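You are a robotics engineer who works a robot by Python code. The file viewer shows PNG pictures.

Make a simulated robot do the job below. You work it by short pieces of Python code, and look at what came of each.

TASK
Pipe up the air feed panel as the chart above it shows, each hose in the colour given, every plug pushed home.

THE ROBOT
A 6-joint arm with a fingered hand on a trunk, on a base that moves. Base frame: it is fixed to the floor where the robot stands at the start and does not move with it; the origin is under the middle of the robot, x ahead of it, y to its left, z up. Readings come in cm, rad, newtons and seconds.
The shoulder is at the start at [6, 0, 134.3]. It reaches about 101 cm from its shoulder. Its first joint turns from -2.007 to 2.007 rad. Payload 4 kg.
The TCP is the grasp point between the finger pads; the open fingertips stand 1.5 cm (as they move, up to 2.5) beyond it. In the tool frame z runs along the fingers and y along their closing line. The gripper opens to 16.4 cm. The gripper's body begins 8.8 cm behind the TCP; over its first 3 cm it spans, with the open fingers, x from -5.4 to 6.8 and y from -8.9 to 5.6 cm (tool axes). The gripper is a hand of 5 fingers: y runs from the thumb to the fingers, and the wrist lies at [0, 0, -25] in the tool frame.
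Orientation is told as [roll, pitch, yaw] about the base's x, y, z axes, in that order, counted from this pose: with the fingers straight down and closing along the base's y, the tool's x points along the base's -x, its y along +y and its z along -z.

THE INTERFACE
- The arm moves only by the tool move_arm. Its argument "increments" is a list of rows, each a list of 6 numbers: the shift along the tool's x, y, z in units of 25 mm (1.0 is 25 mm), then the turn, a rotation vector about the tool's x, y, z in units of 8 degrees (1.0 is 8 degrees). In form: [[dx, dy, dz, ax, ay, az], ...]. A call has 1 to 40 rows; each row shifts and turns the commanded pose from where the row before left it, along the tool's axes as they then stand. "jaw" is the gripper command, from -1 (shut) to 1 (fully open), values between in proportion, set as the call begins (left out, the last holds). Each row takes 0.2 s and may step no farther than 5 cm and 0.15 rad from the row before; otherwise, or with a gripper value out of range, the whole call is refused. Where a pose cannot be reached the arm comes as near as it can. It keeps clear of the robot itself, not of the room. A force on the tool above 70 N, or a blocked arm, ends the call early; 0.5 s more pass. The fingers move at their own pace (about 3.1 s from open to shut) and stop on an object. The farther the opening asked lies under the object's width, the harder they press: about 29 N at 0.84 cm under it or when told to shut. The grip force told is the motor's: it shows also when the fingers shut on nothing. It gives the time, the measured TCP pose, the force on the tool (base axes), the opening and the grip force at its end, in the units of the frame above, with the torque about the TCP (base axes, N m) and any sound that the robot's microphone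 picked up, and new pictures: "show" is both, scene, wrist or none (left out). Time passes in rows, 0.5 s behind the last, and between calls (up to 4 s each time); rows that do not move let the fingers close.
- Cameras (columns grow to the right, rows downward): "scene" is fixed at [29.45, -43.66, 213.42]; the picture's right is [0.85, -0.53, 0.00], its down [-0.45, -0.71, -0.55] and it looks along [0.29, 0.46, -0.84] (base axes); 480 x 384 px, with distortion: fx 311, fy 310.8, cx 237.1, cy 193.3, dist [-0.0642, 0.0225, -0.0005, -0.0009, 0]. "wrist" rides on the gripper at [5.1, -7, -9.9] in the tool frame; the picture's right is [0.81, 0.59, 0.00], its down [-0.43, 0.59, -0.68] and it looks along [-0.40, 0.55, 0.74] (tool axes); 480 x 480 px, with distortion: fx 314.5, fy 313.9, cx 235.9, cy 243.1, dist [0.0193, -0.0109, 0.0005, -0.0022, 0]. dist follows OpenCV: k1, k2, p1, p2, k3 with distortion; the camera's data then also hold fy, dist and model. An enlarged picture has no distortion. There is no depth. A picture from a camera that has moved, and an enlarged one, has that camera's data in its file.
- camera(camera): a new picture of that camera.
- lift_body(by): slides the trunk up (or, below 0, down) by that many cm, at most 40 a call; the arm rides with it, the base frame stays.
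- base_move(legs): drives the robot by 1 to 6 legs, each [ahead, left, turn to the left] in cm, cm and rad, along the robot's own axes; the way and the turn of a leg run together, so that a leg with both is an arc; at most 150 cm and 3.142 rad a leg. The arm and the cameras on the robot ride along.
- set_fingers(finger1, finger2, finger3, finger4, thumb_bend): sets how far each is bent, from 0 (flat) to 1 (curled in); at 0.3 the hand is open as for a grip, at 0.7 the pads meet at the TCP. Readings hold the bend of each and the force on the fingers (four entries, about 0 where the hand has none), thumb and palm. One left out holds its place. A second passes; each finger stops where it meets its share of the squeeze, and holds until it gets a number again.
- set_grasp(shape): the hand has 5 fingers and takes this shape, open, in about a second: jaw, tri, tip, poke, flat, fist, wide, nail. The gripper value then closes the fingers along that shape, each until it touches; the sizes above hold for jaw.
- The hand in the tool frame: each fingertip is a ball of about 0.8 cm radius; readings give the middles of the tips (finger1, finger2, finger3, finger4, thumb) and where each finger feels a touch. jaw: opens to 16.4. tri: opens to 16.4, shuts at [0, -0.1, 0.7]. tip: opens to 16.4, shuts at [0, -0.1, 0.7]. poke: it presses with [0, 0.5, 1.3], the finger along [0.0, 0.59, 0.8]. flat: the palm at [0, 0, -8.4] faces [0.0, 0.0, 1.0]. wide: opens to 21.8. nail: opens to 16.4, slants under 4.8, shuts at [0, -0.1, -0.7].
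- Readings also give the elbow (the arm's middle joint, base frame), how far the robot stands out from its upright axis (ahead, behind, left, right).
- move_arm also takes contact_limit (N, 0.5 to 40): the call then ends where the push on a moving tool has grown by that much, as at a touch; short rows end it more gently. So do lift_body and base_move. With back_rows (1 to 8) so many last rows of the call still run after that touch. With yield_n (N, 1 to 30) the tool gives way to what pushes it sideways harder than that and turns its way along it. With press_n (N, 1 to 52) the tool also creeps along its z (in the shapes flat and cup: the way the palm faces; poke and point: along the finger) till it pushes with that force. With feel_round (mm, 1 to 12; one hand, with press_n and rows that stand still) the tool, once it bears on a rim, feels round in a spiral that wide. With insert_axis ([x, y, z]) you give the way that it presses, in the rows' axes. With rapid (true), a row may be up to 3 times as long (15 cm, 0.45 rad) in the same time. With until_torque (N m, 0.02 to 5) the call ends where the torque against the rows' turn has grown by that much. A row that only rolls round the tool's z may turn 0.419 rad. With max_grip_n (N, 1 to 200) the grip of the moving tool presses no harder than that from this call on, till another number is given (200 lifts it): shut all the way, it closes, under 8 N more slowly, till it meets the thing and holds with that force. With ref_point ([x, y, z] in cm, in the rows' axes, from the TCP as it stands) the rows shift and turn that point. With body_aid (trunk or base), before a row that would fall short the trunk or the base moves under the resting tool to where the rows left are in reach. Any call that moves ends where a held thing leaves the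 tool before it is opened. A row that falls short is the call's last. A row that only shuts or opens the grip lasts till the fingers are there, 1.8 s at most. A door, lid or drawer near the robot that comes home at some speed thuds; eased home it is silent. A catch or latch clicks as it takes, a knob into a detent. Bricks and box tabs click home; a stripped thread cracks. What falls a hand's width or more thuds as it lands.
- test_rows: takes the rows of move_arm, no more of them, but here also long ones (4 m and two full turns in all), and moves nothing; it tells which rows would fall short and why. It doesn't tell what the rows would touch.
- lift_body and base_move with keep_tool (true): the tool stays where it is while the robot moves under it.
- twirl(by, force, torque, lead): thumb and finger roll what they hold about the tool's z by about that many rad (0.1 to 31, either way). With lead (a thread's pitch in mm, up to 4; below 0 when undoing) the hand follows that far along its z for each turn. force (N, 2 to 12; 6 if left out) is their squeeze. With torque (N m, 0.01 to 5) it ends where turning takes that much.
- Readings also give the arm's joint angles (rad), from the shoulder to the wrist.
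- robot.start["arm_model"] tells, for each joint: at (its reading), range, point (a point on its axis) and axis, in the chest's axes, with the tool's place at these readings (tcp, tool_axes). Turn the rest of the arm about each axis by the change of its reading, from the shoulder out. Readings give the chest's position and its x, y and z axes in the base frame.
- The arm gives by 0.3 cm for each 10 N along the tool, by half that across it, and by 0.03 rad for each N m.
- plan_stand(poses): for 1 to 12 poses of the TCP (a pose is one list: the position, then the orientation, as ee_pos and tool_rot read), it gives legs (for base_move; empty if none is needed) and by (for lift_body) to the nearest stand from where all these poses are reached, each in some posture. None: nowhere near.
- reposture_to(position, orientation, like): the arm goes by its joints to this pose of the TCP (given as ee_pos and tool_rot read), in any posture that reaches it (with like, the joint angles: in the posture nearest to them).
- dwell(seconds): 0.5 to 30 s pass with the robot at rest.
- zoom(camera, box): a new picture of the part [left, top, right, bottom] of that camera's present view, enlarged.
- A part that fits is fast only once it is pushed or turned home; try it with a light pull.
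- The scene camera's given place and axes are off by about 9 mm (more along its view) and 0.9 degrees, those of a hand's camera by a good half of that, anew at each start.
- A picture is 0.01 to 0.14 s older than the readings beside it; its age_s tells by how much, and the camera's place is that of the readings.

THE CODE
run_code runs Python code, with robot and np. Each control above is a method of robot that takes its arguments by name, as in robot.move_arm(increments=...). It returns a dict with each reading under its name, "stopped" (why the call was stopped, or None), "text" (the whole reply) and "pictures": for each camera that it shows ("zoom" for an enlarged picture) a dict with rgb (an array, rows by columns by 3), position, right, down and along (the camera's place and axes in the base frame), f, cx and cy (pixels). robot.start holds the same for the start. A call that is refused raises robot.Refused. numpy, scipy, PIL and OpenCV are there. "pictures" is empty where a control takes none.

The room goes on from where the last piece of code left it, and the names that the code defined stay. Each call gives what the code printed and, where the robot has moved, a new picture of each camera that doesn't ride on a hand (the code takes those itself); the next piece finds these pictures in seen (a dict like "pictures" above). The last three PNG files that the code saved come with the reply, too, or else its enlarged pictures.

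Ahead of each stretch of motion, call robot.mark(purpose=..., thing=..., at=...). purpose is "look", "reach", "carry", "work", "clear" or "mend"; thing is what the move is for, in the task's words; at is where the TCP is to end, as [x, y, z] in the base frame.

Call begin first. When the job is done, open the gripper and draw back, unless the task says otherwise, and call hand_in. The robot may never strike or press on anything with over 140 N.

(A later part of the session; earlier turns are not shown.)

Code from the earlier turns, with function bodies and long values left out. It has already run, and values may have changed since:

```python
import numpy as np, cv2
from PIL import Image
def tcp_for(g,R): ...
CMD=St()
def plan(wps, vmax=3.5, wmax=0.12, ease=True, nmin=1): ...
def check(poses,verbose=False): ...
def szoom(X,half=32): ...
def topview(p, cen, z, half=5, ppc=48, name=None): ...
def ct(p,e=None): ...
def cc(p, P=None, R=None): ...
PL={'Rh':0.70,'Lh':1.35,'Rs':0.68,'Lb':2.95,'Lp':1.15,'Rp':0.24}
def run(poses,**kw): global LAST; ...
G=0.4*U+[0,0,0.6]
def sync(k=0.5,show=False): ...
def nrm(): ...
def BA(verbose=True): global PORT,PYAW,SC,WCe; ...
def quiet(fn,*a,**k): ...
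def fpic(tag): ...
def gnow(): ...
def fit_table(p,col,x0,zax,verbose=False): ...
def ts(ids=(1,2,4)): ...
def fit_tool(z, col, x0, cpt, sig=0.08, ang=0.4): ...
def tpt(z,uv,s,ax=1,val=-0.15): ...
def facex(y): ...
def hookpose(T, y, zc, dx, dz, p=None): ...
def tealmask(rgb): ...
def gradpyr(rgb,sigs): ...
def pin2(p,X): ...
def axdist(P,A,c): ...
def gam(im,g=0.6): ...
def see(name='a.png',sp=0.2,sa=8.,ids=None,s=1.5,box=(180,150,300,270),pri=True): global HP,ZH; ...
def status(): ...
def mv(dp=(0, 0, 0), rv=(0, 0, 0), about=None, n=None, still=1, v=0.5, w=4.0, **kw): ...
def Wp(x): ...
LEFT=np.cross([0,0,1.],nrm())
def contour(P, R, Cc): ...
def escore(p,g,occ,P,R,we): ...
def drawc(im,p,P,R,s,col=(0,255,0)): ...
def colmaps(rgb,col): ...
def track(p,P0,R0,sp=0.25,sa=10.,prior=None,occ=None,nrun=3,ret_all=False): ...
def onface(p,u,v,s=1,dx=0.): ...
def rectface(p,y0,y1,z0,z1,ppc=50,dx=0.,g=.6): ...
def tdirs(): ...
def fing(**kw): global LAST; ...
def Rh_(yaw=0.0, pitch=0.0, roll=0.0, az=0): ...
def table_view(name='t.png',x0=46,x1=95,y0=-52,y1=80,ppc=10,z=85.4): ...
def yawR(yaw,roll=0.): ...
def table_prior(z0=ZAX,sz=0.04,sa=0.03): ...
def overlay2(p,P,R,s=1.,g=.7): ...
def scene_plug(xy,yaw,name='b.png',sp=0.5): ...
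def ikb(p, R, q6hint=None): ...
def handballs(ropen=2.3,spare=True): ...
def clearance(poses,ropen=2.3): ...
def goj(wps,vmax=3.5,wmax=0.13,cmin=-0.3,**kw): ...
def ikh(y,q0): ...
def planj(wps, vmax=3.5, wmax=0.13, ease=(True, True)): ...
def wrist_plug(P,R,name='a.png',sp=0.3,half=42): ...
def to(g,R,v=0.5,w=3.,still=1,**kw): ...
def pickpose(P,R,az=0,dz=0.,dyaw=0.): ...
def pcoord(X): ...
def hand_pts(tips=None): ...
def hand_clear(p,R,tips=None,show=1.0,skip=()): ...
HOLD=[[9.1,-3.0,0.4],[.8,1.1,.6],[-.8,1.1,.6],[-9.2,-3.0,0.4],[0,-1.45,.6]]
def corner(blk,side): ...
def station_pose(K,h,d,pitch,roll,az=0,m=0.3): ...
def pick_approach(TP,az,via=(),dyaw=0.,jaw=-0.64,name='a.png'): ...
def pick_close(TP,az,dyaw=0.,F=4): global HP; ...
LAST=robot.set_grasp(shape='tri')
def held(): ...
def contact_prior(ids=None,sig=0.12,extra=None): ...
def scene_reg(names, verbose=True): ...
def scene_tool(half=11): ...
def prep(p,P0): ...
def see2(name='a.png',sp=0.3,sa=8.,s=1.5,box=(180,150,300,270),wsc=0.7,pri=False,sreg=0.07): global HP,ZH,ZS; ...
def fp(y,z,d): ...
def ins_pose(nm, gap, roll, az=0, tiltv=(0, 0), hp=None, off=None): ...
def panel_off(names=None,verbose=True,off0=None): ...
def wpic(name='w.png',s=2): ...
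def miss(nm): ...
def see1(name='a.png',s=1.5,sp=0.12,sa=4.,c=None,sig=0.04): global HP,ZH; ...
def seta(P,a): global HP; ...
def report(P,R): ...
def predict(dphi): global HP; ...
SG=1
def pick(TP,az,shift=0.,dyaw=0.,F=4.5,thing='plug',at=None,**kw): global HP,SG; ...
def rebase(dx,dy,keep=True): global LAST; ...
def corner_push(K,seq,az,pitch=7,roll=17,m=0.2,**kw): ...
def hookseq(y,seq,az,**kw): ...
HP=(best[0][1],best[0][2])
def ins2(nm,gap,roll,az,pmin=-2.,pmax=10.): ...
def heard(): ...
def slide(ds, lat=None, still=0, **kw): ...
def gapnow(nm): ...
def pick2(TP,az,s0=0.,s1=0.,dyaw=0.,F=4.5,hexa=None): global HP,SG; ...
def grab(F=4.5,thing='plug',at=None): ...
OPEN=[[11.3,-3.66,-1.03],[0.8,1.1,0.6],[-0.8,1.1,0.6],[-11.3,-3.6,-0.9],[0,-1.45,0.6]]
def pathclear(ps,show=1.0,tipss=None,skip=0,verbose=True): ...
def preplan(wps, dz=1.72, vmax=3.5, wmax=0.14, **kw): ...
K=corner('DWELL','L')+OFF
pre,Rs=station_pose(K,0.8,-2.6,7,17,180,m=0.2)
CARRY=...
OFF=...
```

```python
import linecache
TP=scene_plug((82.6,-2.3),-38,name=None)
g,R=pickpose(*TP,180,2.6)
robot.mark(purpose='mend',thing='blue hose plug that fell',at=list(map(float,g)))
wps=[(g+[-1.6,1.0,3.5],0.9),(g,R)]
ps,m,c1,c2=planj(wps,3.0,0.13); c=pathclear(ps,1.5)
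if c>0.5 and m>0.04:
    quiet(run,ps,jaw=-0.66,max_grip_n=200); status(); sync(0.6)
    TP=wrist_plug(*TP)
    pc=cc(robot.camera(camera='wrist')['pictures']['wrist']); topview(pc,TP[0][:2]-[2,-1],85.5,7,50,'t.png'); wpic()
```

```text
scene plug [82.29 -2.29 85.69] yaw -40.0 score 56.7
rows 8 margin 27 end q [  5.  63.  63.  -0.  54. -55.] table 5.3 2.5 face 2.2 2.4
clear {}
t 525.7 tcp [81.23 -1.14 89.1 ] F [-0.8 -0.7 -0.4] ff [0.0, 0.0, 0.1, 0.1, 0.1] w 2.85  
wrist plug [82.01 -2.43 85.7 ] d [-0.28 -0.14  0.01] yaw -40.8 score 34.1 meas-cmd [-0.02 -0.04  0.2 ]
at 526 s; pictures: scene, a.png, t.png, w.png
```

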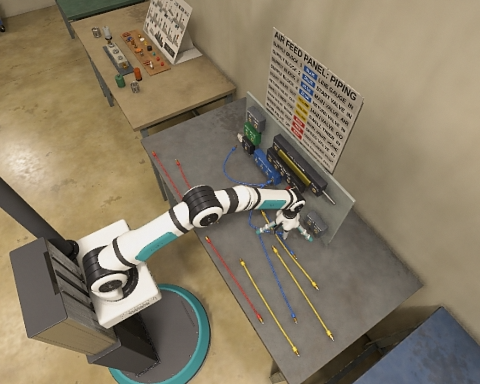

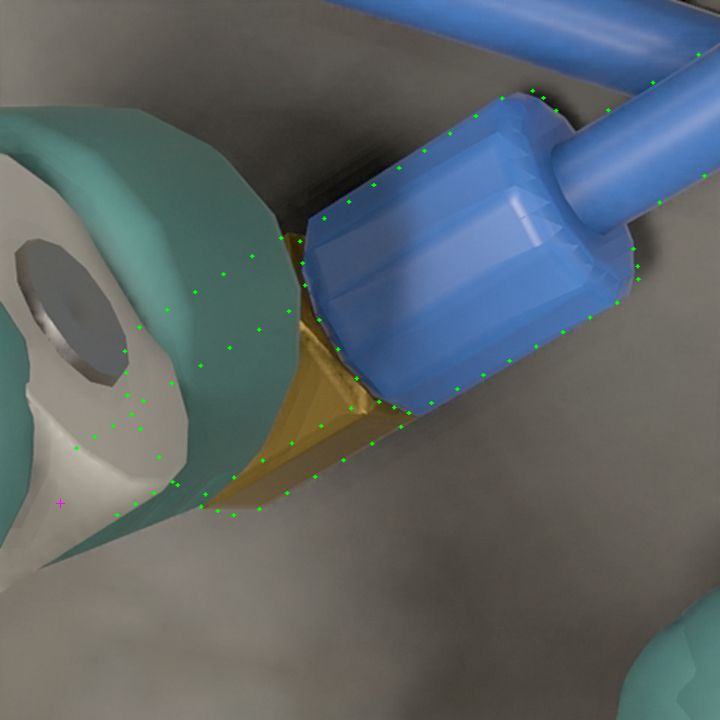

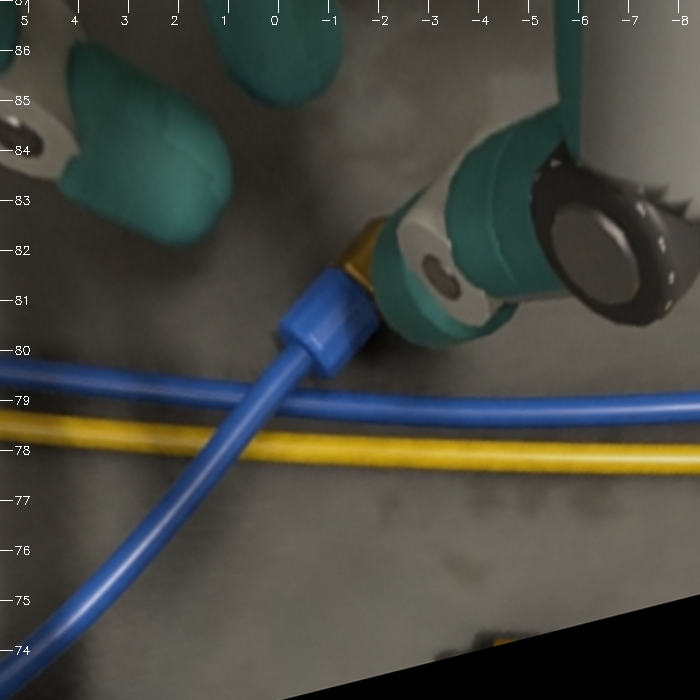

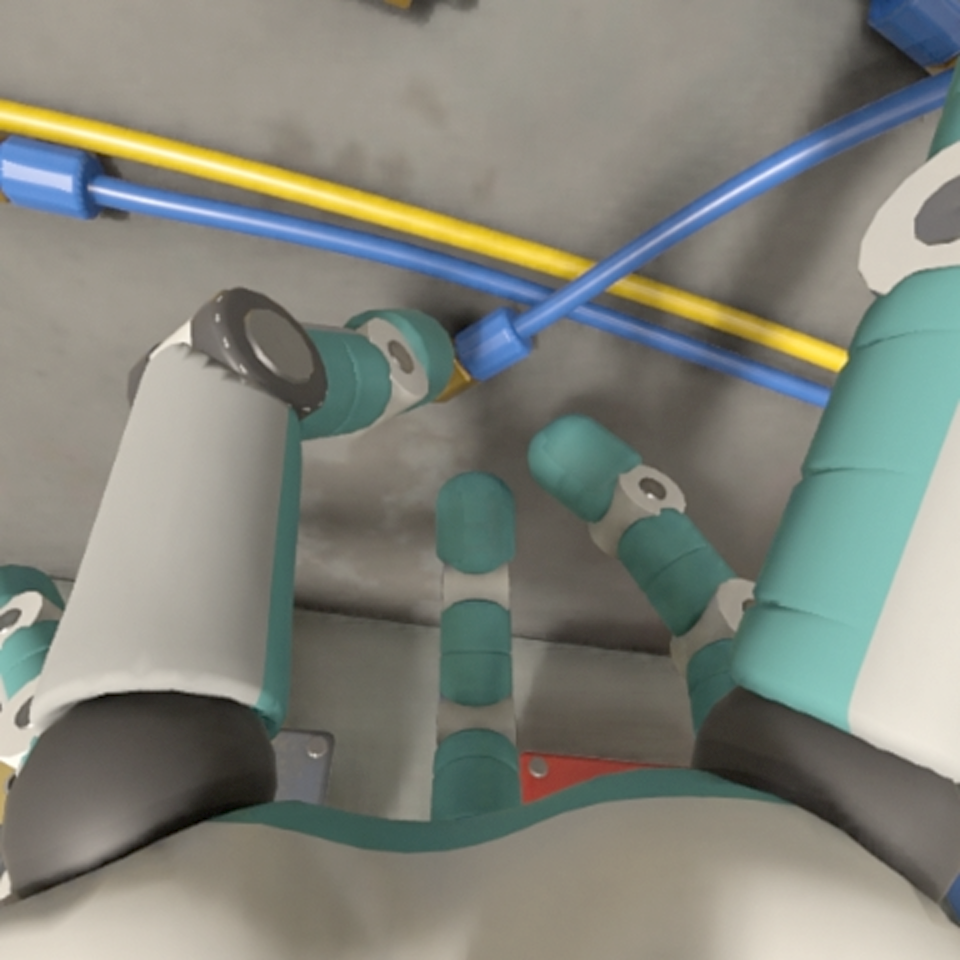

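```python
pick2(TP,180,0.4,1.05)
TP2=wrist_plug(TP[0]+0.4*CMD.R[:,1],TP[1]); print('in tool',(CMD.R.T@(TP2[0]-CMD.p)).round(2),(CMD.R.T@TP2[1][:,0]).round(2))
def carry_wps(pre,Rs,tail=()):
    g=gnow(); a=CMD.R[:,0]*SG; up=np.array([0,0,1.])
    return [(g+1.6*up,0.01),(g+5*up-1.0*a,0.2),(g+7*up-1.8*a,0.34),(g+9*up-2.4*a,0.5)]+list(tail)+[(pre,Rs)]
SG=-1; g=gnow()
wps=carry_wps(pre,Rs,[(np.array([79.8,-0.6,96.9]),0.69),(np.array([82,-1.8,99.]),0.9)])
CARRY,m,_,_=planj(wps,2.5,0.13); pathclear(CARRY,1.5,skip=3)
for p,R_ in CARRY: print((p+R_@G).round(1),'pin dir',(-R_[:,0]).round(2),'f1',(p+R_@np.array(OPEN[0])).round(1),(p+R_@np.array(HOLD[0]))[2].round(1))
```

```text
touch at 85.88 [0.1, 0.1, 1.2, 0.0, 1.4, 0.0] [0.5, -0.3, 2.2]     f2 [1.32 1.69 0.58]>None | f3 [-1.36  1.84  0.65]>[ 0.17 -0.25  0.91] | th [-0.04 -2.23  0.64]>[0.06 0.   0.97]
wrist plug [82.27 -2.12 85.67] d [-0.   -0.   -0.03] yaw -41.6 score 47.9 meas-cmd [0.1  0.13 0.05]
in tool [-1.55 -0.85  0.83] [-1.   -0.01  0.01]
rows 19 margin 19 end q [   9.   55.  103.  -11.  -61. -103.] table 0.7 4.3 face 1.7 0.9
clear {}
[81.5 -0.6 86.7] pin dir [ 0.76 -0.65  0.  ] f1 [70.7  4.1 88.3] 86.9
[81.5 -0.6 88. ] pin dir [ 0.77 -0.64  0.03] f1 [70.5  3.9 89.3] 88.0
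[81.3 -0.4 89.3] pin dir [ 0.8  -0.59  0.1 ] f1 [70.   3.4 89.6] 88.4
[81.  -0.1 90.3] pin dir [ 0.83 -0.51  0.21] f1 [69.4  2.7 89.2] 88.4
[80.7  0.1 91.2] pin dir [ 0.84 -0.44  0.3 ] f1 [69.1  2.1 89. ] 88.4
[80.4  0.4 92.1] pin dir [ 0.84 -0.38  0.39] f1 [69.   1.5 88.9] 88.5
[80.1  0.6 93. ] pin dir [ 0.83 -0.31  0.47] f1 [69.   0.9 88.7] 88.6
[79.9  0.8 93.8] pin dir [ 0.8  -0.24  0.55] f1 [69.2  0.2 88.5] 88.7
[79.7  0.9 94.6] pin dir [ 0.75 -0.18  0.63] f1 [69.6 -0.4 88.4] 88.8
[79.7  0.8 95.4] pin dir [ 0.7  -0.11  0.71] f1 [70.3 -1.3 88.3] 88.9
[79.7  0.1 96.1] pin dir [ 0.63 -0.05  0.78] f1 [71.2 -2.7 88.3] 89.1
[79.8 -0.5 96.8] pin dir [0.55 0.   0.84] f1 [72.2 -4.  88.3] 89.4
[80.1 -1.  97.6] pin dir [0.46 0.07 0.89] f1 [73.5 -5.2 88.5] 89.8
[80.8 -1.3 98.3] pin dir [0.36 0.13 0.93] f1 [75.4 -6.2 88.9] 90.3
[81.8 -1.7 98.9] pin dir [0.27 0.18 0.95] f1 [77.4 -7.2 89.3] 90.9
[83.2 -2.2 99.3] pin dir [0.21 0.22 0.95] f1 [79.4 -8.1 89.6] 91.3
[85.3 -2.6 99.5] pin dir [0.15 0.26 0.95] f1 [82.1 -8.9 89.9] 91.6
[87.3 -3.  99.7] pin dir [0.12 0.28 0.95] f1 [84.4 -9.6 90.1] 91.8
[88.2 -3.2 99.7] pin dir [0.11 0.29 0.95] f1 [85.5 -9.8 90.2] 91.9
at 527 s; pictures: scene, a.png
```

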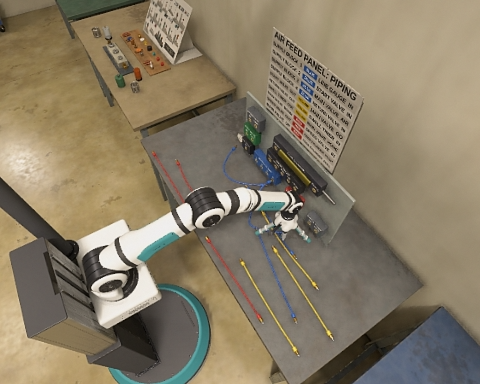

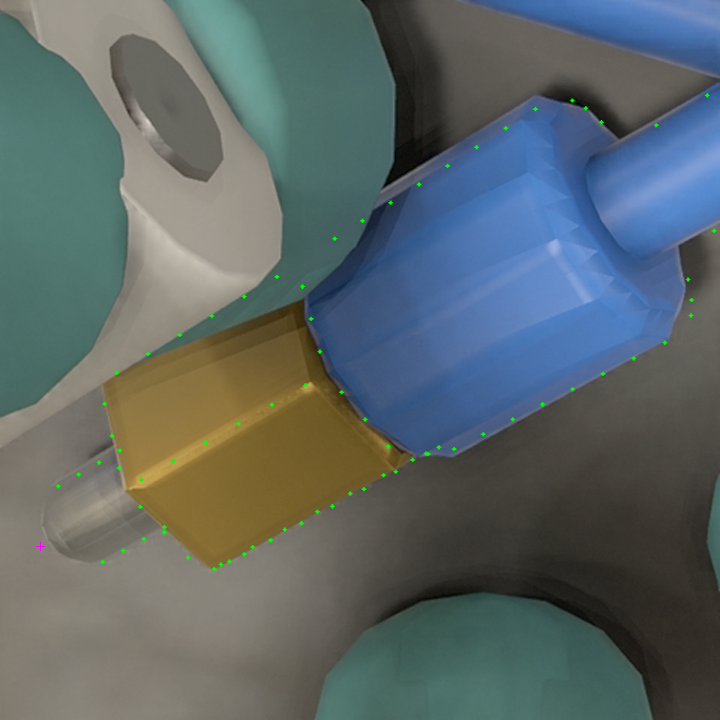

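```python
def snap(): return ct(robot.zoom(camera='wrist',box=[180,150,300,270])['pictures']['zoom'])
def fitsnap(Z,sp=0.2,sa=8.,s=1.):
    global HP
    rs=track(Z,HP[0],HP[1],sp,sa,None,ret_all=True); HP=(rs[0][1],rs[0][2]); print('score %.0f'%rs[0][0],end=' '); report(*HP); return overlay2(Z,*HP,s,.6)
sh=-0.45*CMD.R[:,1]; CARRY=[(p+sh*max(0,1-i/8),R_) for i,(p,R_) in enumerate(CARRY)]
quiet(run,[(CMD.p+sh*s+[0,0,-0.04],CMD.R.copy()) for s in (0.5,1,1)],jaw=-0.88,max_grip_n=6.5); status(); tdirs(); Z=[snap()]
robot.mark(purpose='carry',thing='blue hose plug',at=list(map(float,pre)))
quiet(run,CARRY[:8]); status(); tdirs(); Z.append(snap())
if held():
    quiet(run,CARRY[8:]); status(); tdirs(); Z.append(snap())
Image.fromarray(np.hstack([gam(z_['rgb'],.6) for z_ in Z])).save('a.png')
```

```text
t 528.4 tcp [81.35 -0.81 86.46] F [-0.3 -0.5  2.4] ff [0.0, 2.1, 2.5, 0.0, 7.3] w 1.68  
    f2 [0.79 1.14 0.44]>[-0.02 -0.7   0.15] | f3 [-0.76  1.21  0.46]>[-0.09 -0.74  0.15] | th [-0.04 -1.41  0.51]>[0.09 0.31 0.38]
t 530.5 tcp [79.54  0.96 94.36] F [-0.6  0.5  0. ] ff [0.0, 2.1, 2.1, 0.1, 4.1] w 1.66  
    f2 [0.83 1.11 0.61]>[-0.17 -0.54 -0.04] | f3 [-0.76  1.07  0.5 ]>[ 0.09 -0.61  0.1 ] | th [-0.04 -1.41  0.51]>[0.03 0.63 0.06]
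t 533.2 tcp [87.62 -3.   99.69] F [ 0.1 -0.3 -0.2] ff [0.0, 2.8, 2.1, 0.0, 4.5] w 1.52  
    f2 [0.83 1.11 0.61]>[ 0.03 -0.62  0.  ] | f3 [-0.81  1.11  0.57]>[ 0.08 -0.55  0.08] | th [ 0.03 -1.38  0.59]>[ 0.01  0.62 -0.08]
at 533 s; pictures: scene, a.png
```

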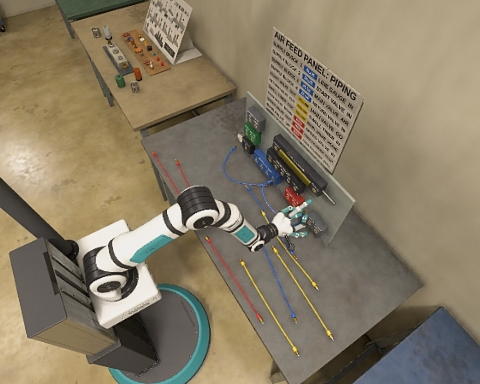

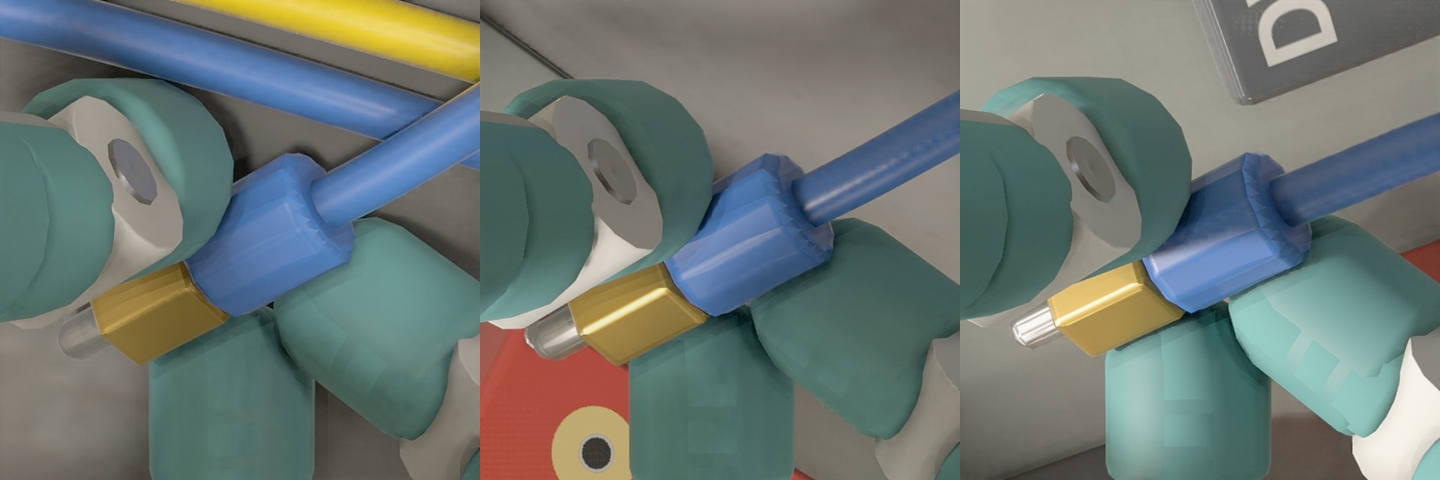

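```python
sync(0.5); OFF=panel_off(); K=corner('DWELL','L')+OFF+[0,-0.03,-0.03]
robot.mark(purpose='work',thing='blue hose plug',at=[90.6,-3,99.4])
Z0=snap()
corner_push(K,[(.75,-1.7),(.72,-1.1),(.7,-.75),(.76,-.5),(.82,-.3),(.9,-.1)],180)
Z1=snap(); im0=fitsnap(Z0); predict(24); im=see2(name=None,s=1)
Image.fromarray(np.hstack([im0,im])).save('a.png')
```

```text
HOME [-0.25 -0.52  0.06] 50% => off [-0.01 -0.19  0.13] sd [0.15 0.19 0.11]
t 534.9 tcp [90.06 -3.06 99.59] F [-1.   0.3  0.9] ff [0.1, 2.9, 2.4, 0.1, 5.1] w 1.52  
    f2 [0.69 1.   0.43]>[-0.14 -0.51 -0.07] | f3 [-0.75  0.99  0.58]>[ 0.12 -0.49  0.  ] | th [ 0.03 -1.38  0.59]>[-0.03  0.44 -0.06]
score 38 P [-1.61 -0.16  1.  ] a [-0.998 -0.021  0.065] phi 3.7 e 0.35 hexahead 1.64 | f2(n-0.42 d1.19 F2.9) f3(n-0.36 d1.19 F2.4) th(n-0.30 d1.29 F5.1)
scores [62.1, 62.0] sreg [-0.03 -0.01] P [-1.43 -0.33  1.17] a [-0.906 -0.009  0.422] phi 25.0 e -0.04 hexahead 1.56 | f2(n0.22 d1.33 F2.9) f3(n-0.25 d1.34 F2.4) th(n0.09 d1.07 F5.1)
at 536 s; pictures: scene, a.png
```

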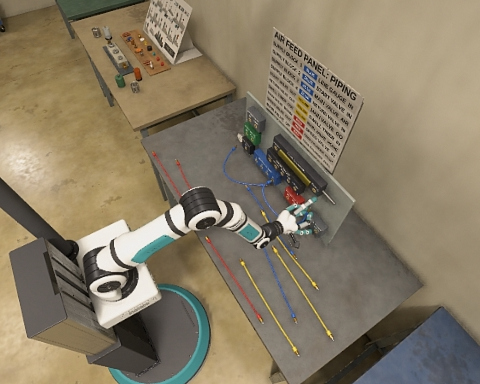

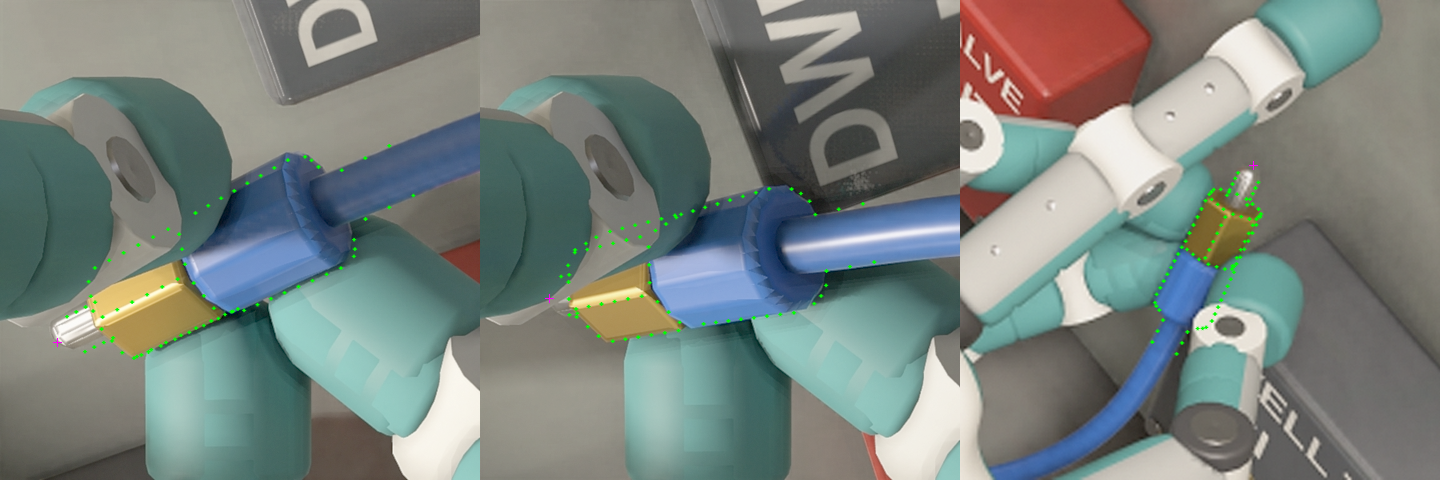

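```python
corner_push(K,[(.96,.07),(1.,.25)],180,jaw=-0.93,max_grip_n=7); predict(13); im=see2('a.png',s=1.2)
```

```text
t 536.9 tcp [90.42 -3.03 99.64] F [-0.9 -0.3 -0.1] ff [0.6, 2.2, 2.8, 0.0, 4.6] w 1.67  
    f1 [ 9.04 -2.87  0.56]>[-0.11 -0.01  0.6 ] | f2 [0.81 0.97 0.49]>[-0.24 -0.57 -0.29] | f3 [-0.79  1.05  0.51]>[ 0.08 -0.66  0.09] | th [ 0.01 -1.35  0.45]>[-0.09  0.55 -0.04]
scores [62.1, 62.0] sreg [-0.05 -0.02] P [-1.34 -0.36  1.28] a [-0.809 -0.061  0.585] phi 35.8 e -0.14 hexahead 1.57 | f2(n0.62 d1.34 F2.2) f3(n-0.30 d1.39 F2.8) th(n0.12 d1.09 F4.6)
at 537 s; pictures: scene, a.png
```

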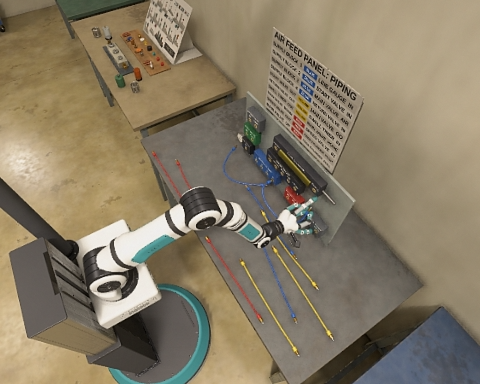

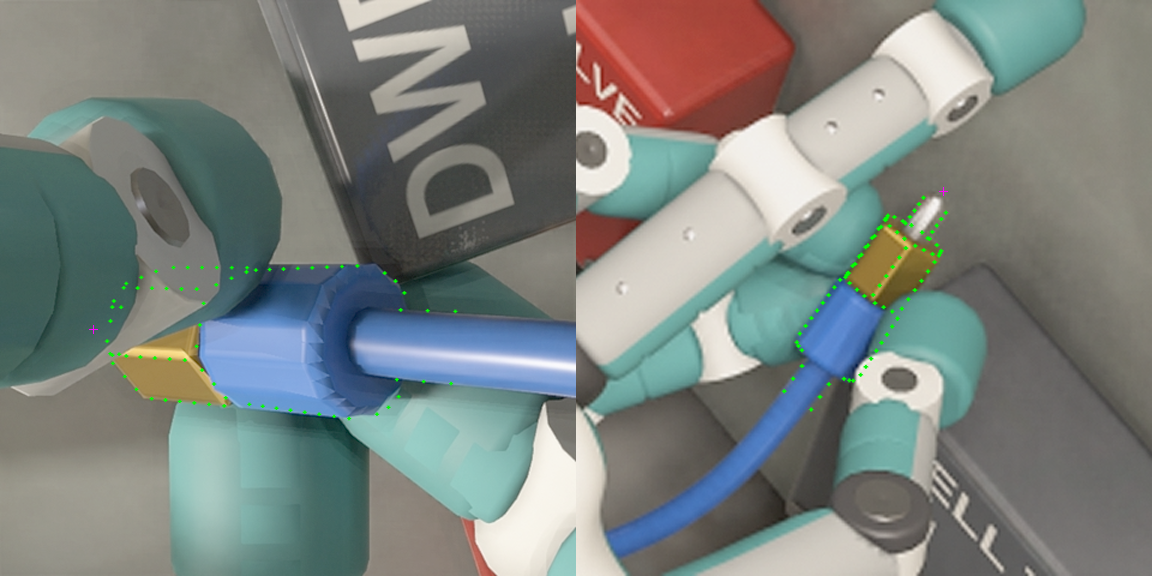

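```python
def pin_rel(R):
    v=R@(HP[0]+HP[1][:,0]-G); return v[2],v@nrm()
def to_hook(y,zc,az,pre_rows=(),via=(),pitch=1.5,dphi=0,**kw):
    # off the corner and in under the edge at height zc
    if dphi: predict(dphi)
    R3=Rh_(pitch=pitch,az=az); u0,f0=pin_rel(R3); z0=zc-u0-0.3-0.3; d0=-float(np.clip(f0-0.4,1.0,1.4))
    p0,R0=CMD.p.copy(),CMD.R.copy()
    if pre_rows: CMD.p,CMD.R=pre_rows[-1]
    try:
        g0=gnow(); wps=[(g0-1.5*nrm()+[0,0,0.15],CMD.R.copy())]+[(fp(*v),R3) for v in via]+[(fp(y,z0,-1.7),R3),(fp(y,z0,d0),R3)]
        ps=list(pre_rows)+plan(wps,2.2,0.11,True)
    finally: CMD.p,CMD.R=p0,R0
    c=pathclear(ps,0.5,(None,),skip=len(pre_rows)+1); print('hook start z %.2f d %.2f, pin up %.2f fwd %.2f'%(z0,d0,u0,f0))
    if c<0.05 or quiet(check,ps)<0.02: raise RuntimeError('clearance')
    quiet(run,ps,**kw); status(); tdirs()
g_,R_=station_pose(K,1.0,0.42,8.3,17,180,0.2)
to_hook(6.8,102.12,180,pre_rows=[(tcp_for(g_,R_),R_)]*2,via=[(3.5,99.5,-2.0)],dphi=5)
OFF=panel_off(); im=see('a.png',sp=0.12,sa=5); print('pin end',pcoord(Wp(HP[0]+HP[1][:,0])-OFF).round(2))
```

```text
clear {'f4-MAIN': (0.35, 9), 'f2-RETURN': (0.42, 9)}
hook start z 99.53 d -1.08, pin up 1.99 fwd 1.48
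t 539.5 tcp [88.85  6.79 99.68] F [-0.1 -1.  -0.4] ff [0.0, 1.5, 2.1, 0.0, 3.2] w 1.54  
    f2 [0.78 1.06 0.48]>[-0.17 -0.64 -0.29] | f3 [-0.8   1.17  0.66]>[ 0.06 -0.65  0.05] | th [ 0.04 -1.4   0.62]>[-0.09  0.59 -0.13]
no rings seen
scores [36.1, 36.1, 36.1] P [-1.33 -0.06  1.39] a [-0.781  0.055  0.622] phi 38.5 e -0.21 hexahead 1.55 | f2(n0.60 d1.38 F1.5) f3(n-0.24 d1.30 F2.1) th(n0.25 d1.28 F3.2)
pin end [[  0.37   7.   101.61]]
at 539 s; pictures: scene, a.png
```

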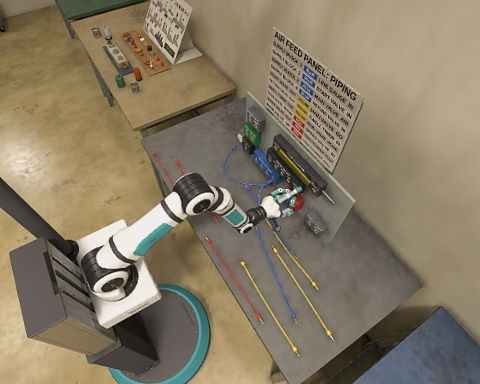

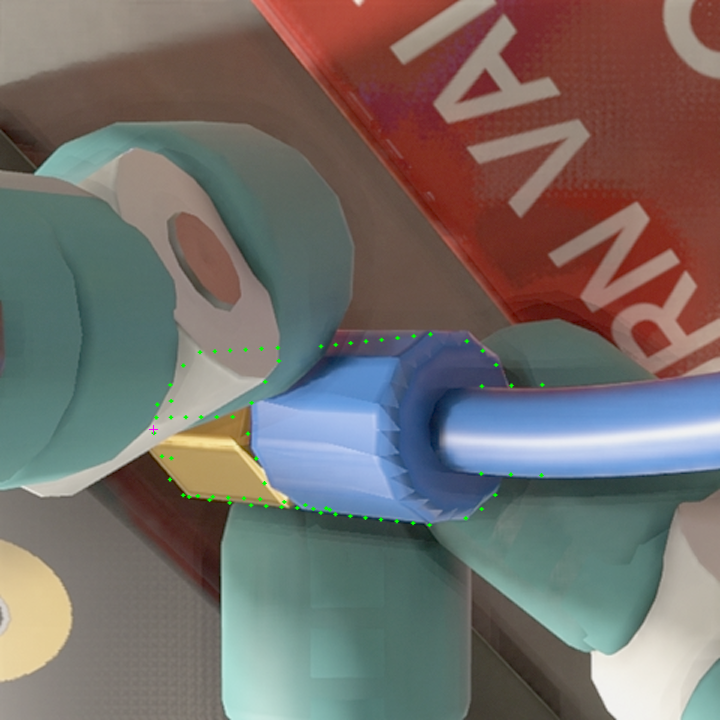

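```python
allsrc={i:''.join(linecache.getlines('code%d'%i)) for i in range(0,227)}
import ast
def restore(nm):
    for i in sorted(allsrc,reverse=True):
        if ('def %s('%nm) in allsrc[i]:
            for node in ast.parse(allsrc[i]).body:
                if isinstance(node,ast.FunctionDef) and node.name==nm: exec(compile(ast.Module([node],[]),'code%d'%i,'exec'),globals()); return i
wsnap=snap; print(restore('ray'),restore('snap'))
FN=set()
for i,s_ in allsrc.items():
    try: FN|={nd.name for nd in ast.parse(s_).body if isinstance(nd,ast.FunctionDef)}
    except Exception: pass
print('not callable:',[n_ for n_ in FN if not callable(globals().get(n_))]); print(sorted(FN))
OFF=panel_off(); print('pin end',pcoord(Wp(HP[0]+HP[1][:,0])-OFF).round(2))
```

```text
3 16
not callable: []
['BA', 'Kd', 'Rgrip', 'Rh_', 'Rlev', 'Rtool', 'Wp', 'aim', 'axdist', 'axis_off', 'both', 'brief', 'camR', 'cap', 'cc', 'cg', 'check', 'chest', 'classes', 'clearance', 'collect', 'colmaps', 'contact_mid', 'contact_prior', 'contour', 'corner', 'corner_push', 'crop', 'cs', 'ct', 'cw', 'depth', 'drawc', 'drawplug', 'edge_res', 'escore', 'faceview', 'facex', 'find_port', 'fing', 'fit_hand', 'fit_pts', 'fit_ring', 'fit_table', 'fit_tool', 'fk', 'fp', 'fpic', 'fpl', 'fwd', 'gam', 'gnow', 'go', 'go_roll', 'goj', 'grad_edges', 'gradpyr', 'hand2world', 'hand_clear', 'hand_pts', 'handballs', 'held', 'hexpts', 'hookpose', 'hull', 'hz', 'hz2', 'ik', 'ikb', 'ikh', 'info', 'ins_pose', 'kres', 'look', 'margin', 'mask_edges', 'meas', 'mf', 'miss', 'montage', 'mount', 'mv', 'ncoord', 'nrm', 'onface', 'onplane', 'orth', 'outline', 'ov_t', 'overlay', 'overlay2', 'panel_off', 'pcoord', 'pick', 'pick_approach', 'pick_close', 'pickpose', 'pin2', 'pinch_lift', 'plan', 'planj', 'plugR', 'plugparts', 'pose_est', 'pose_for',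 'predict', 'prep', 'proj', 'push_to', 'qbest', 'quiet', 'ray', 'rays', 'rebase', 'rec', 'rect', 'rectface', 'relplug', 'report', 'ring_edges', 'ring_res', 'rows_from', 'rpy', 'run', 'save', 'scene_check', 'scene_plug', 'scene_reg', 'scene_tool', 'sdist', 'see', 'see1', 'see2', 'setG', 'setR', 'seta', 'setcfg', 'show_fit', 'showq', 'snap', 'station_pose', 'status', 'step', 'sync', 'szoom', 'table_prior', 'table_view', 'tcp_for', 'tdirs', 'tealmask', 'tilt', 'tipsP', 'to', 'topview', 'touch_down', 'touches', 'tp', 'tpt', 'tq', 'track', 'tri', 'tryp', 'tryq', 'ts', 'wpic', 'wrist_plug', 'wzoom', 'yawR']
DOWN [-0.19 -0.33  0.18] 100% | AIR [-0.22 -0.35  0.14] 79% | HOME [-0.08 -0.17  0.18] 54% | RET_IN [-0.08 -0.11  0.16] 62% | RET_OUT [-0.12 -0.13  0.14] 100% => off [-0.13 -0.16  0.17] sd [0.05 0.04 0.03]
pin end [[  0.49   6.98 101.57]]
at 539 s; pictures: 1177_zoom.png, 1178_zoom.png, 1179_zoom.png
```

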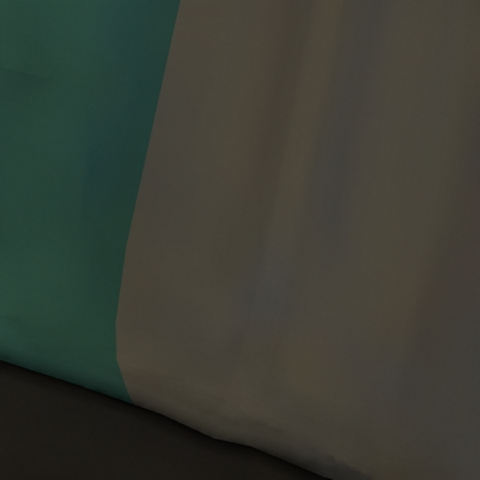

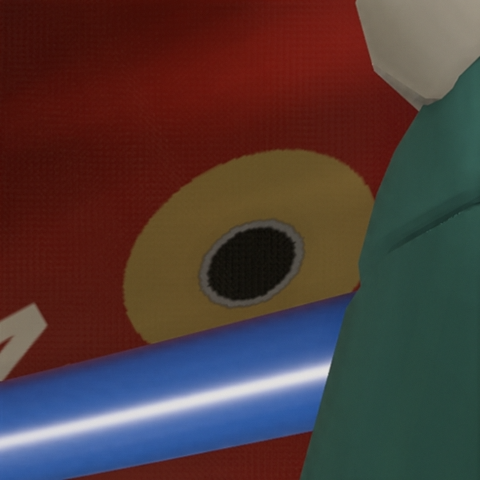

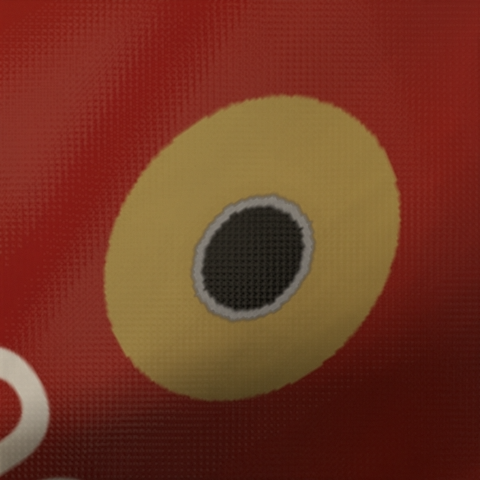

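```python
HK=[(-2.17,-1.12,1.5),(-1.82,-1.25,1.5),(-1.47,-1.42,1.2),(-1.12,-1.56,1.),(-.82,-1.66,.7),(-.57,-1.72,.5)]
def do_hook(y,zc,az,seq=HK,**kw): hookseq(y,[(zc+z,d,p) for z,d,p in seq],az,**kw)
do_hook(6.8,102.12,180,jaw=-1,max_grip_n=7)
seta((-0.1,-0.15,1.85),(-0.05,0,1)); im=see1('a.png',c=np.array([0,-0.15,0.52]),sig=0.08); report(*HP)
```

```text
t 540.9 tcp [ 88.09   6.81 101.72] F [-0.4 -0.5 -0.7] ff [0.0, 1.7, 0.9, 0.1, 1.8] w 1.49  
    f2 [0.78 0.89 0.44]>[-0.35 -0.45  0.04] | f3 [-0.72  0.97  0.41]>[ 0.47 -0.36  0.05] | th [-0.09 -1.23  0.51]>[ 0.04  0.39 -0.01]
scores [24.3, 24.3, 24.2] P [-0.05 -0.17  1.85] a [-0.083 -0.001  0.997]
P [-0.05 -0.17  1.85] a [-0.083 -0.001  0.997] phi 85.3 e 0.09 hexahead 1.38 | f2(n0.71 d1.28 F1.7) f3(n-0.78 d1.39 F0.9) th(n-0.15 d1.07 F1.8)
at 541 s; pictures: scene, a.png
```

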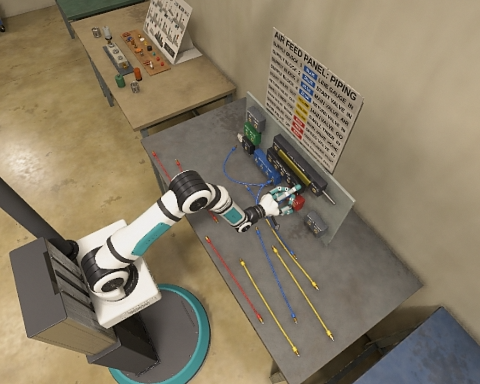

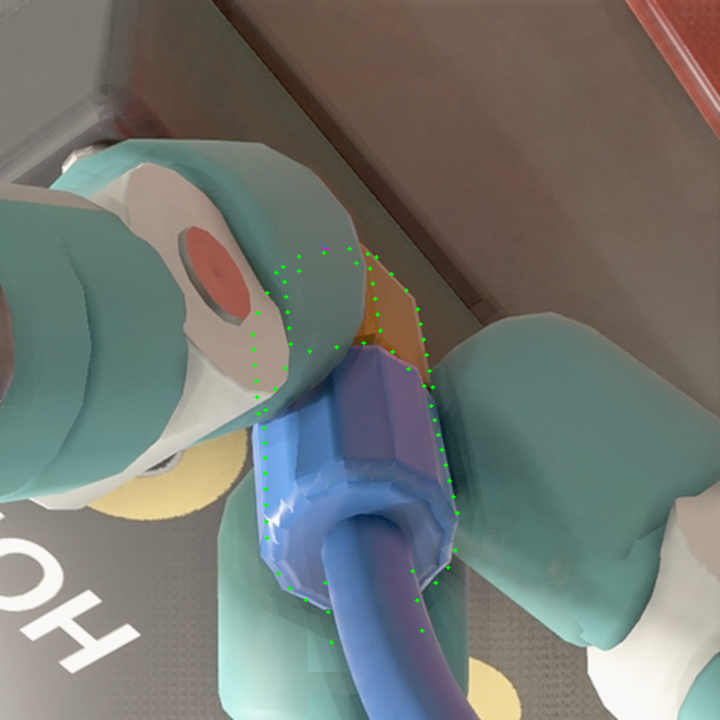

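```python
hookseq(6.8,[(101.62,-1.72,.5),(101.62,-1.72,.5)],180,max_grip_n=16)
seta((-0.03,-0.17,1.85),(-0.04,0,1))
robot.mark(purpose='carry',thing='blue hose plug to RETURN VALVE IN',at=list(map(float,PORT['RET_IN']-3*nrm())))
g,R=ins2('RET_IN',1.0,-40,180)
ps=plan([(fp(6.8,101.2,-3.0),CMD.R.copy()),(g-0.6*nrm()+[0,-0.4,1.2],R),(g,R)],2.2,0.11,True)
if quiet(check,ps)>0.02 and pathclear(ps,1.,(None,),skip=2)>0.5:
    quiet(run,ps); status(); tdirs(); sync(0.5)
    OFF=panel_off(); im=see2('a.png',sp=0.12,sa=4); miss('RET_IN')
```

```text
t 545.8 tcp [ 88.09   6.81 101.79] F [-0.2  0.2 -1.7] ff [0.0, 6.4, 4.7, 0.0, 8.2] w 1.35  
    f2 [0.77 1.04 0.49]>[-0.42 -0.44  0.03] | f3 [-0.68  0.83  0.5 ]>[ 0.34 -0.4  -0.05] | th [-0.09 -1.23  0.51]>[0.2  0.55 0.01]
clear {}
t 548.5 tcp [86.55  9.76 93.64] F [-0.4  0.2 -0.7] ff [0.0, 8.6, 8.0, 0.1, 12.5] w 1.23  
    f2 [0.76 0.99 0.6 ]>[-0.21 -0.37 -0.14] | f3 [-0.68  0.83  0.5 ]>[ 0.33 -0.35  0.1 ] | th [-0.04 -1.06  0.56]>[ 0.    0.45 -0.04]
UP [-0.02 -0.16  0.13] 100% | RET_IN [-0.   -0.15  0.15] 71% | RET_OUT [-0.03 -0.15  0.2 ] 100% => off [ 0.02 -0.14  0.18] sd [0.07 0.04 0.03]
scores [44.1, 44.0] sreg [-0.   -0.06] P [-0.03 -0.1   1.87] a [-0.126  0.     0.992] phi 82.8 e 0.14 hexahead 1.31 | f2(n0.62 d1.25 F8.6) f3(n-0.82 d1.24 F8.0) th(n-0.18 d0.98 F12.5)
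pin end: gap 1.12 left 0.20 up 0.02 | tilt left 3.2 up 3.8
at 550 s; pictures: scene, a.png
```

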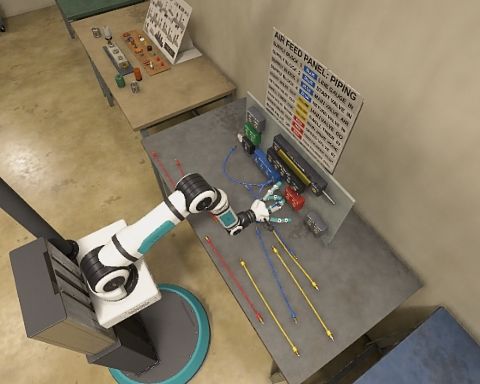

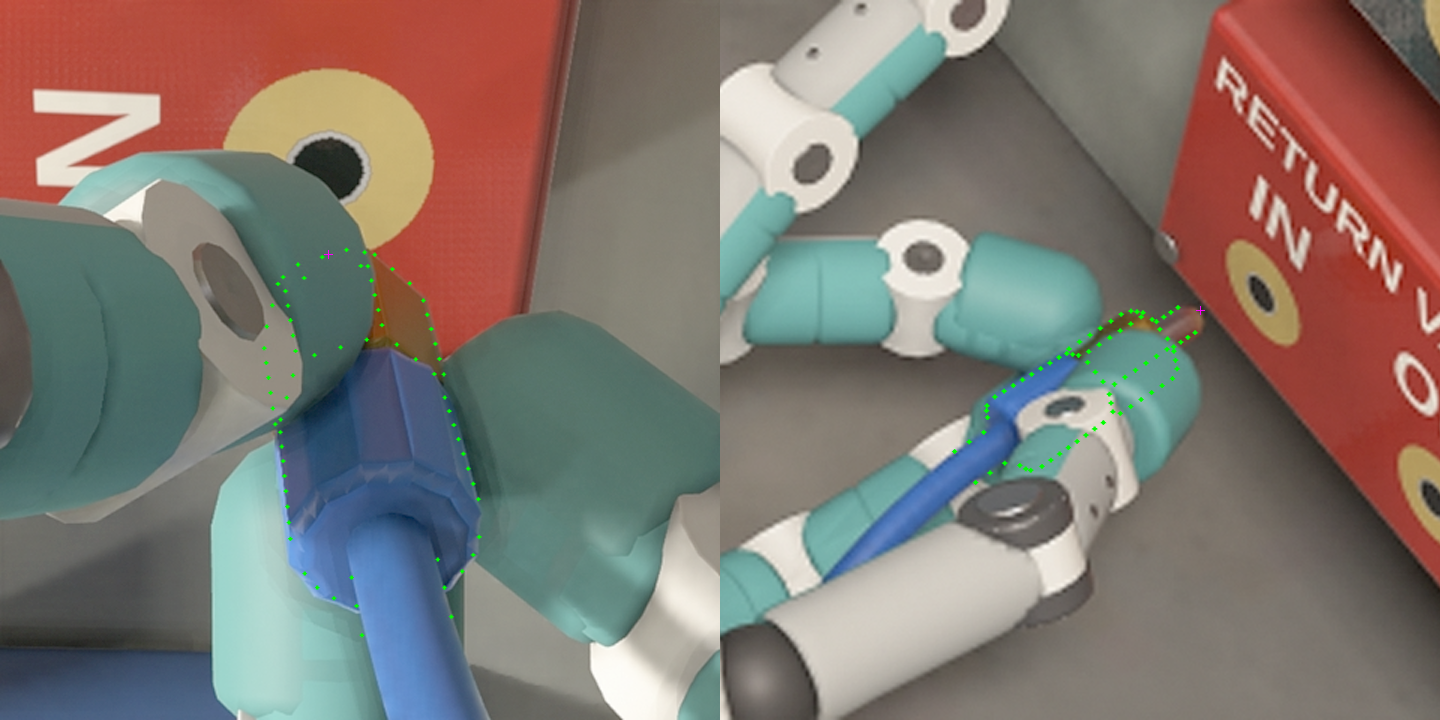

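```python
def ins3(nm,gap,roll,az,k=1.,pmin=-2.):
    P,Rp=HP; a=Rp[:,0]; aw=Rh_(roll=roll,az=az)@a
    R=Rh_(yaw=-k*np.degrees(aw@LEFT),pitch=max(k*np.degrees(aw[2]),pmin),roll=roll,az=az)
    pe=P+PL['Lp']*a; g1=PORT[nm]+OFF-gap*nrm()-R@(pe-G)
    c=P-1.3*a; g2=PORT[nm]+OFF-(gap+2.3)*nrm()-R@(c-G); s=np.clip(-gap/0.9,0,1)
    return g1+s*(g2-g1),R
def choose_k(nm,roll,az,need=0.1):
    for k in (1,.8,.6,.4,.2,0):
        g,R=ins3(nm,-1.05,roll,az,k); hc=hand_clear(tcp_for(g,R)-OFF,R,None,0.8); sp_=[v for n_,v in hc.items() if n_[:2] in('f1','f4','wr','ca','pa') or 'plug' in n_]
        if min(sp_,default=1)>=need: break
    print('k',k,hc); return k
KK=choose_k('RET_IN',-40,180)
robot.mark(purpose='work',thing='blue hose plug into RETURN VALVE IN',at=list(map(float,PORT['RET_IN']-1.8*nrm())))
g,R=ins3('RET_IN',0.25,-40,180,KK); to(g,R,v=0.45,still=0,max_grip_n=200)
OFF=panel_off(); im=see2('a.png',sp=0.08,sa=3); miss('RET_IN')
```

```text
k 0.2 {'f4-MAIN': 0.28, 'f2-RETURN': 0.42, 'th-RETURN': 0.44, 'f3-RETURN': 0.49}
t 550.7 tcp [87.43  9.66 93.6 ] F [-0.5  0.4 -0.3] ff [0.1, 15.9, 15.7, 0.0, 24.8] w 1.31  
UP [-0.14 -0.04  0.13] 100% | RET_OUT [-0.06 -0.04  0.22] 100% => off [-0.07 -0.02  0.2 ] sd [0.07 0.04 0.03]
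scores [40.7, 40.6] sreg [-0.06 -0.05] P [-0.03 -0.08  1.83] a [-0.124 -0.04   0.991] phi 82.9 e 0.14 hexahead 1.32 | f2(n0.63 d1.19 F15.9) f3(n-0.81 d1.18 F15.7) th(n-0.19 d0.95 F24.8)
pin end: gap 0.21 left -0.13 up -0.01 | tilt left 1.9 up 5.8
at 551 s; pictures: scene, a.png
```

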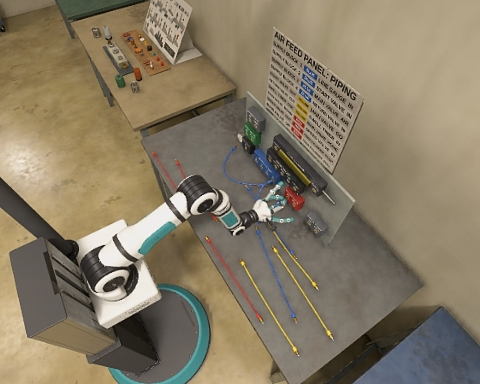

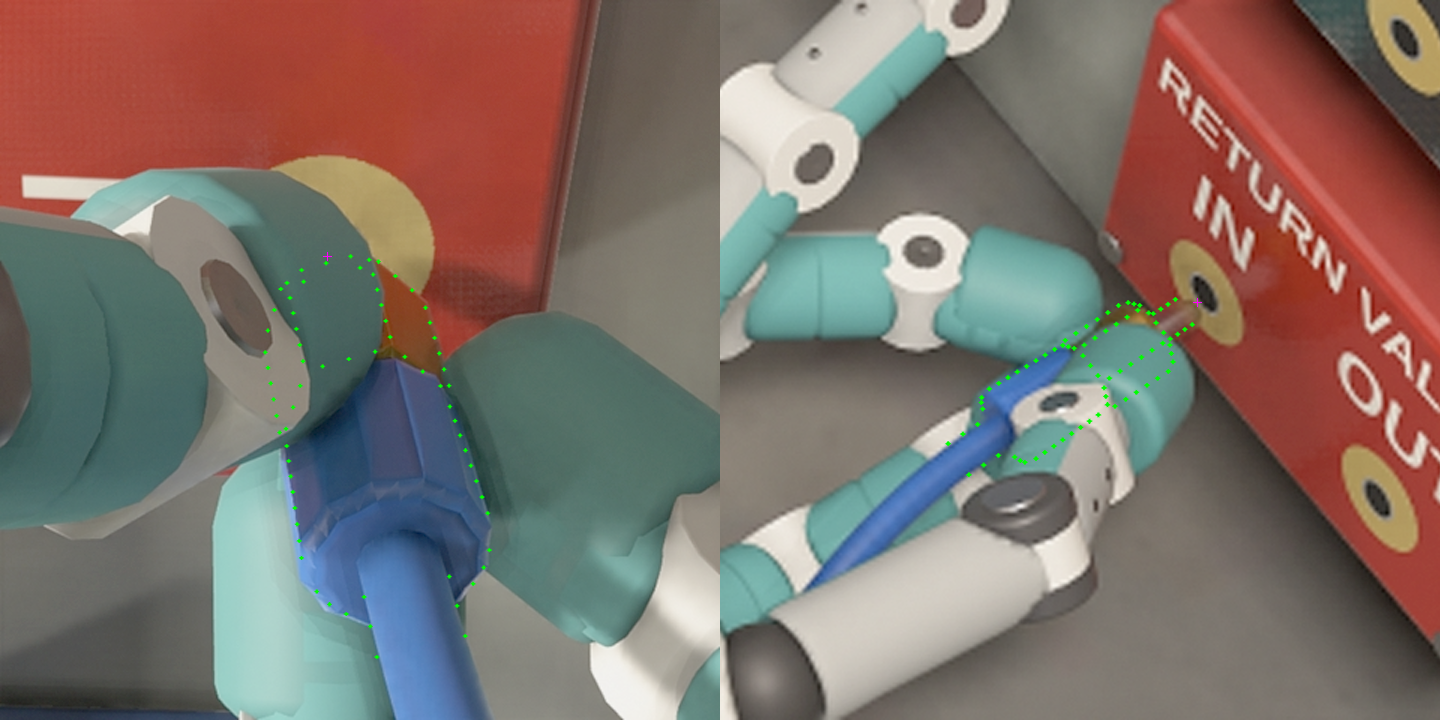

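```python
def ins_rows(nm,gaps,roll,az,k,**kw):
    ps=[ins3(nm,gp,roll,az,k) for gp in gaps]; quiet(run,[(tcp_for(g,R),R) for g,R in ps],**kw); status()
def push_home(nm,roll,az,k):
    ins_rows(nm,(0.1,-0.2,-0.55),roll,az,k)
    if -LAST['wrist_force'][0]>10.5: print('blocked at the mouth'); return False
    ins_rows(nm,(-0.85,-1.15,-1.45,-1.7),roll,az,k); ok=bool(heard()); d=-1.7
    while not ok and -LAST['wrist_force'][0]<19 and d>-2.2:
        d-=0.2; ins_rows(nm,(d,),roll,az,k); ok=bool(heard())
    if not ok: print('no snap'); return False
    F0=-LAST['wrist_force'][0]; back=F0/17.+0.22
    slide([-back/2,-back]); 
    if LAST['wrist_force'][0]<2: slide([-0.12])
    return LAST['wrist_force'][0]>1.5 and not heard()
ok=push_home('RET_IN',-40,180,KK); print(ok)
Image.fromarray(gam(cv2.resize(szoom(gnow()+[-6,3,-3],24)['rgb'],None,fx=2,fy=2),.8)).save('b.png'); wpic()
```

```text
t 556.4 tcp [88.18  9.84 93.76] F [-4.6 -0.3 -0.5] ff [0.1, 17.8, 16.7, 0.0, 26.0] w 1.35  
t 557.3 tcp [89.32  9.89 93.84] F [-13.2  -2.7   1.3] ff [0.0, 18.2, 17.2, 0.0, 27.9] w 1.29  ['heard: snap']
t 558.1 tcp [88.33  9.87 93.84] F [ 7.2 -1.8 -2.5] ff [0.0, 17.4, 14.3, 0.0, 21.6] w 1.23  
True
at 558 s; pictures: scene, b.png, w.png
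```

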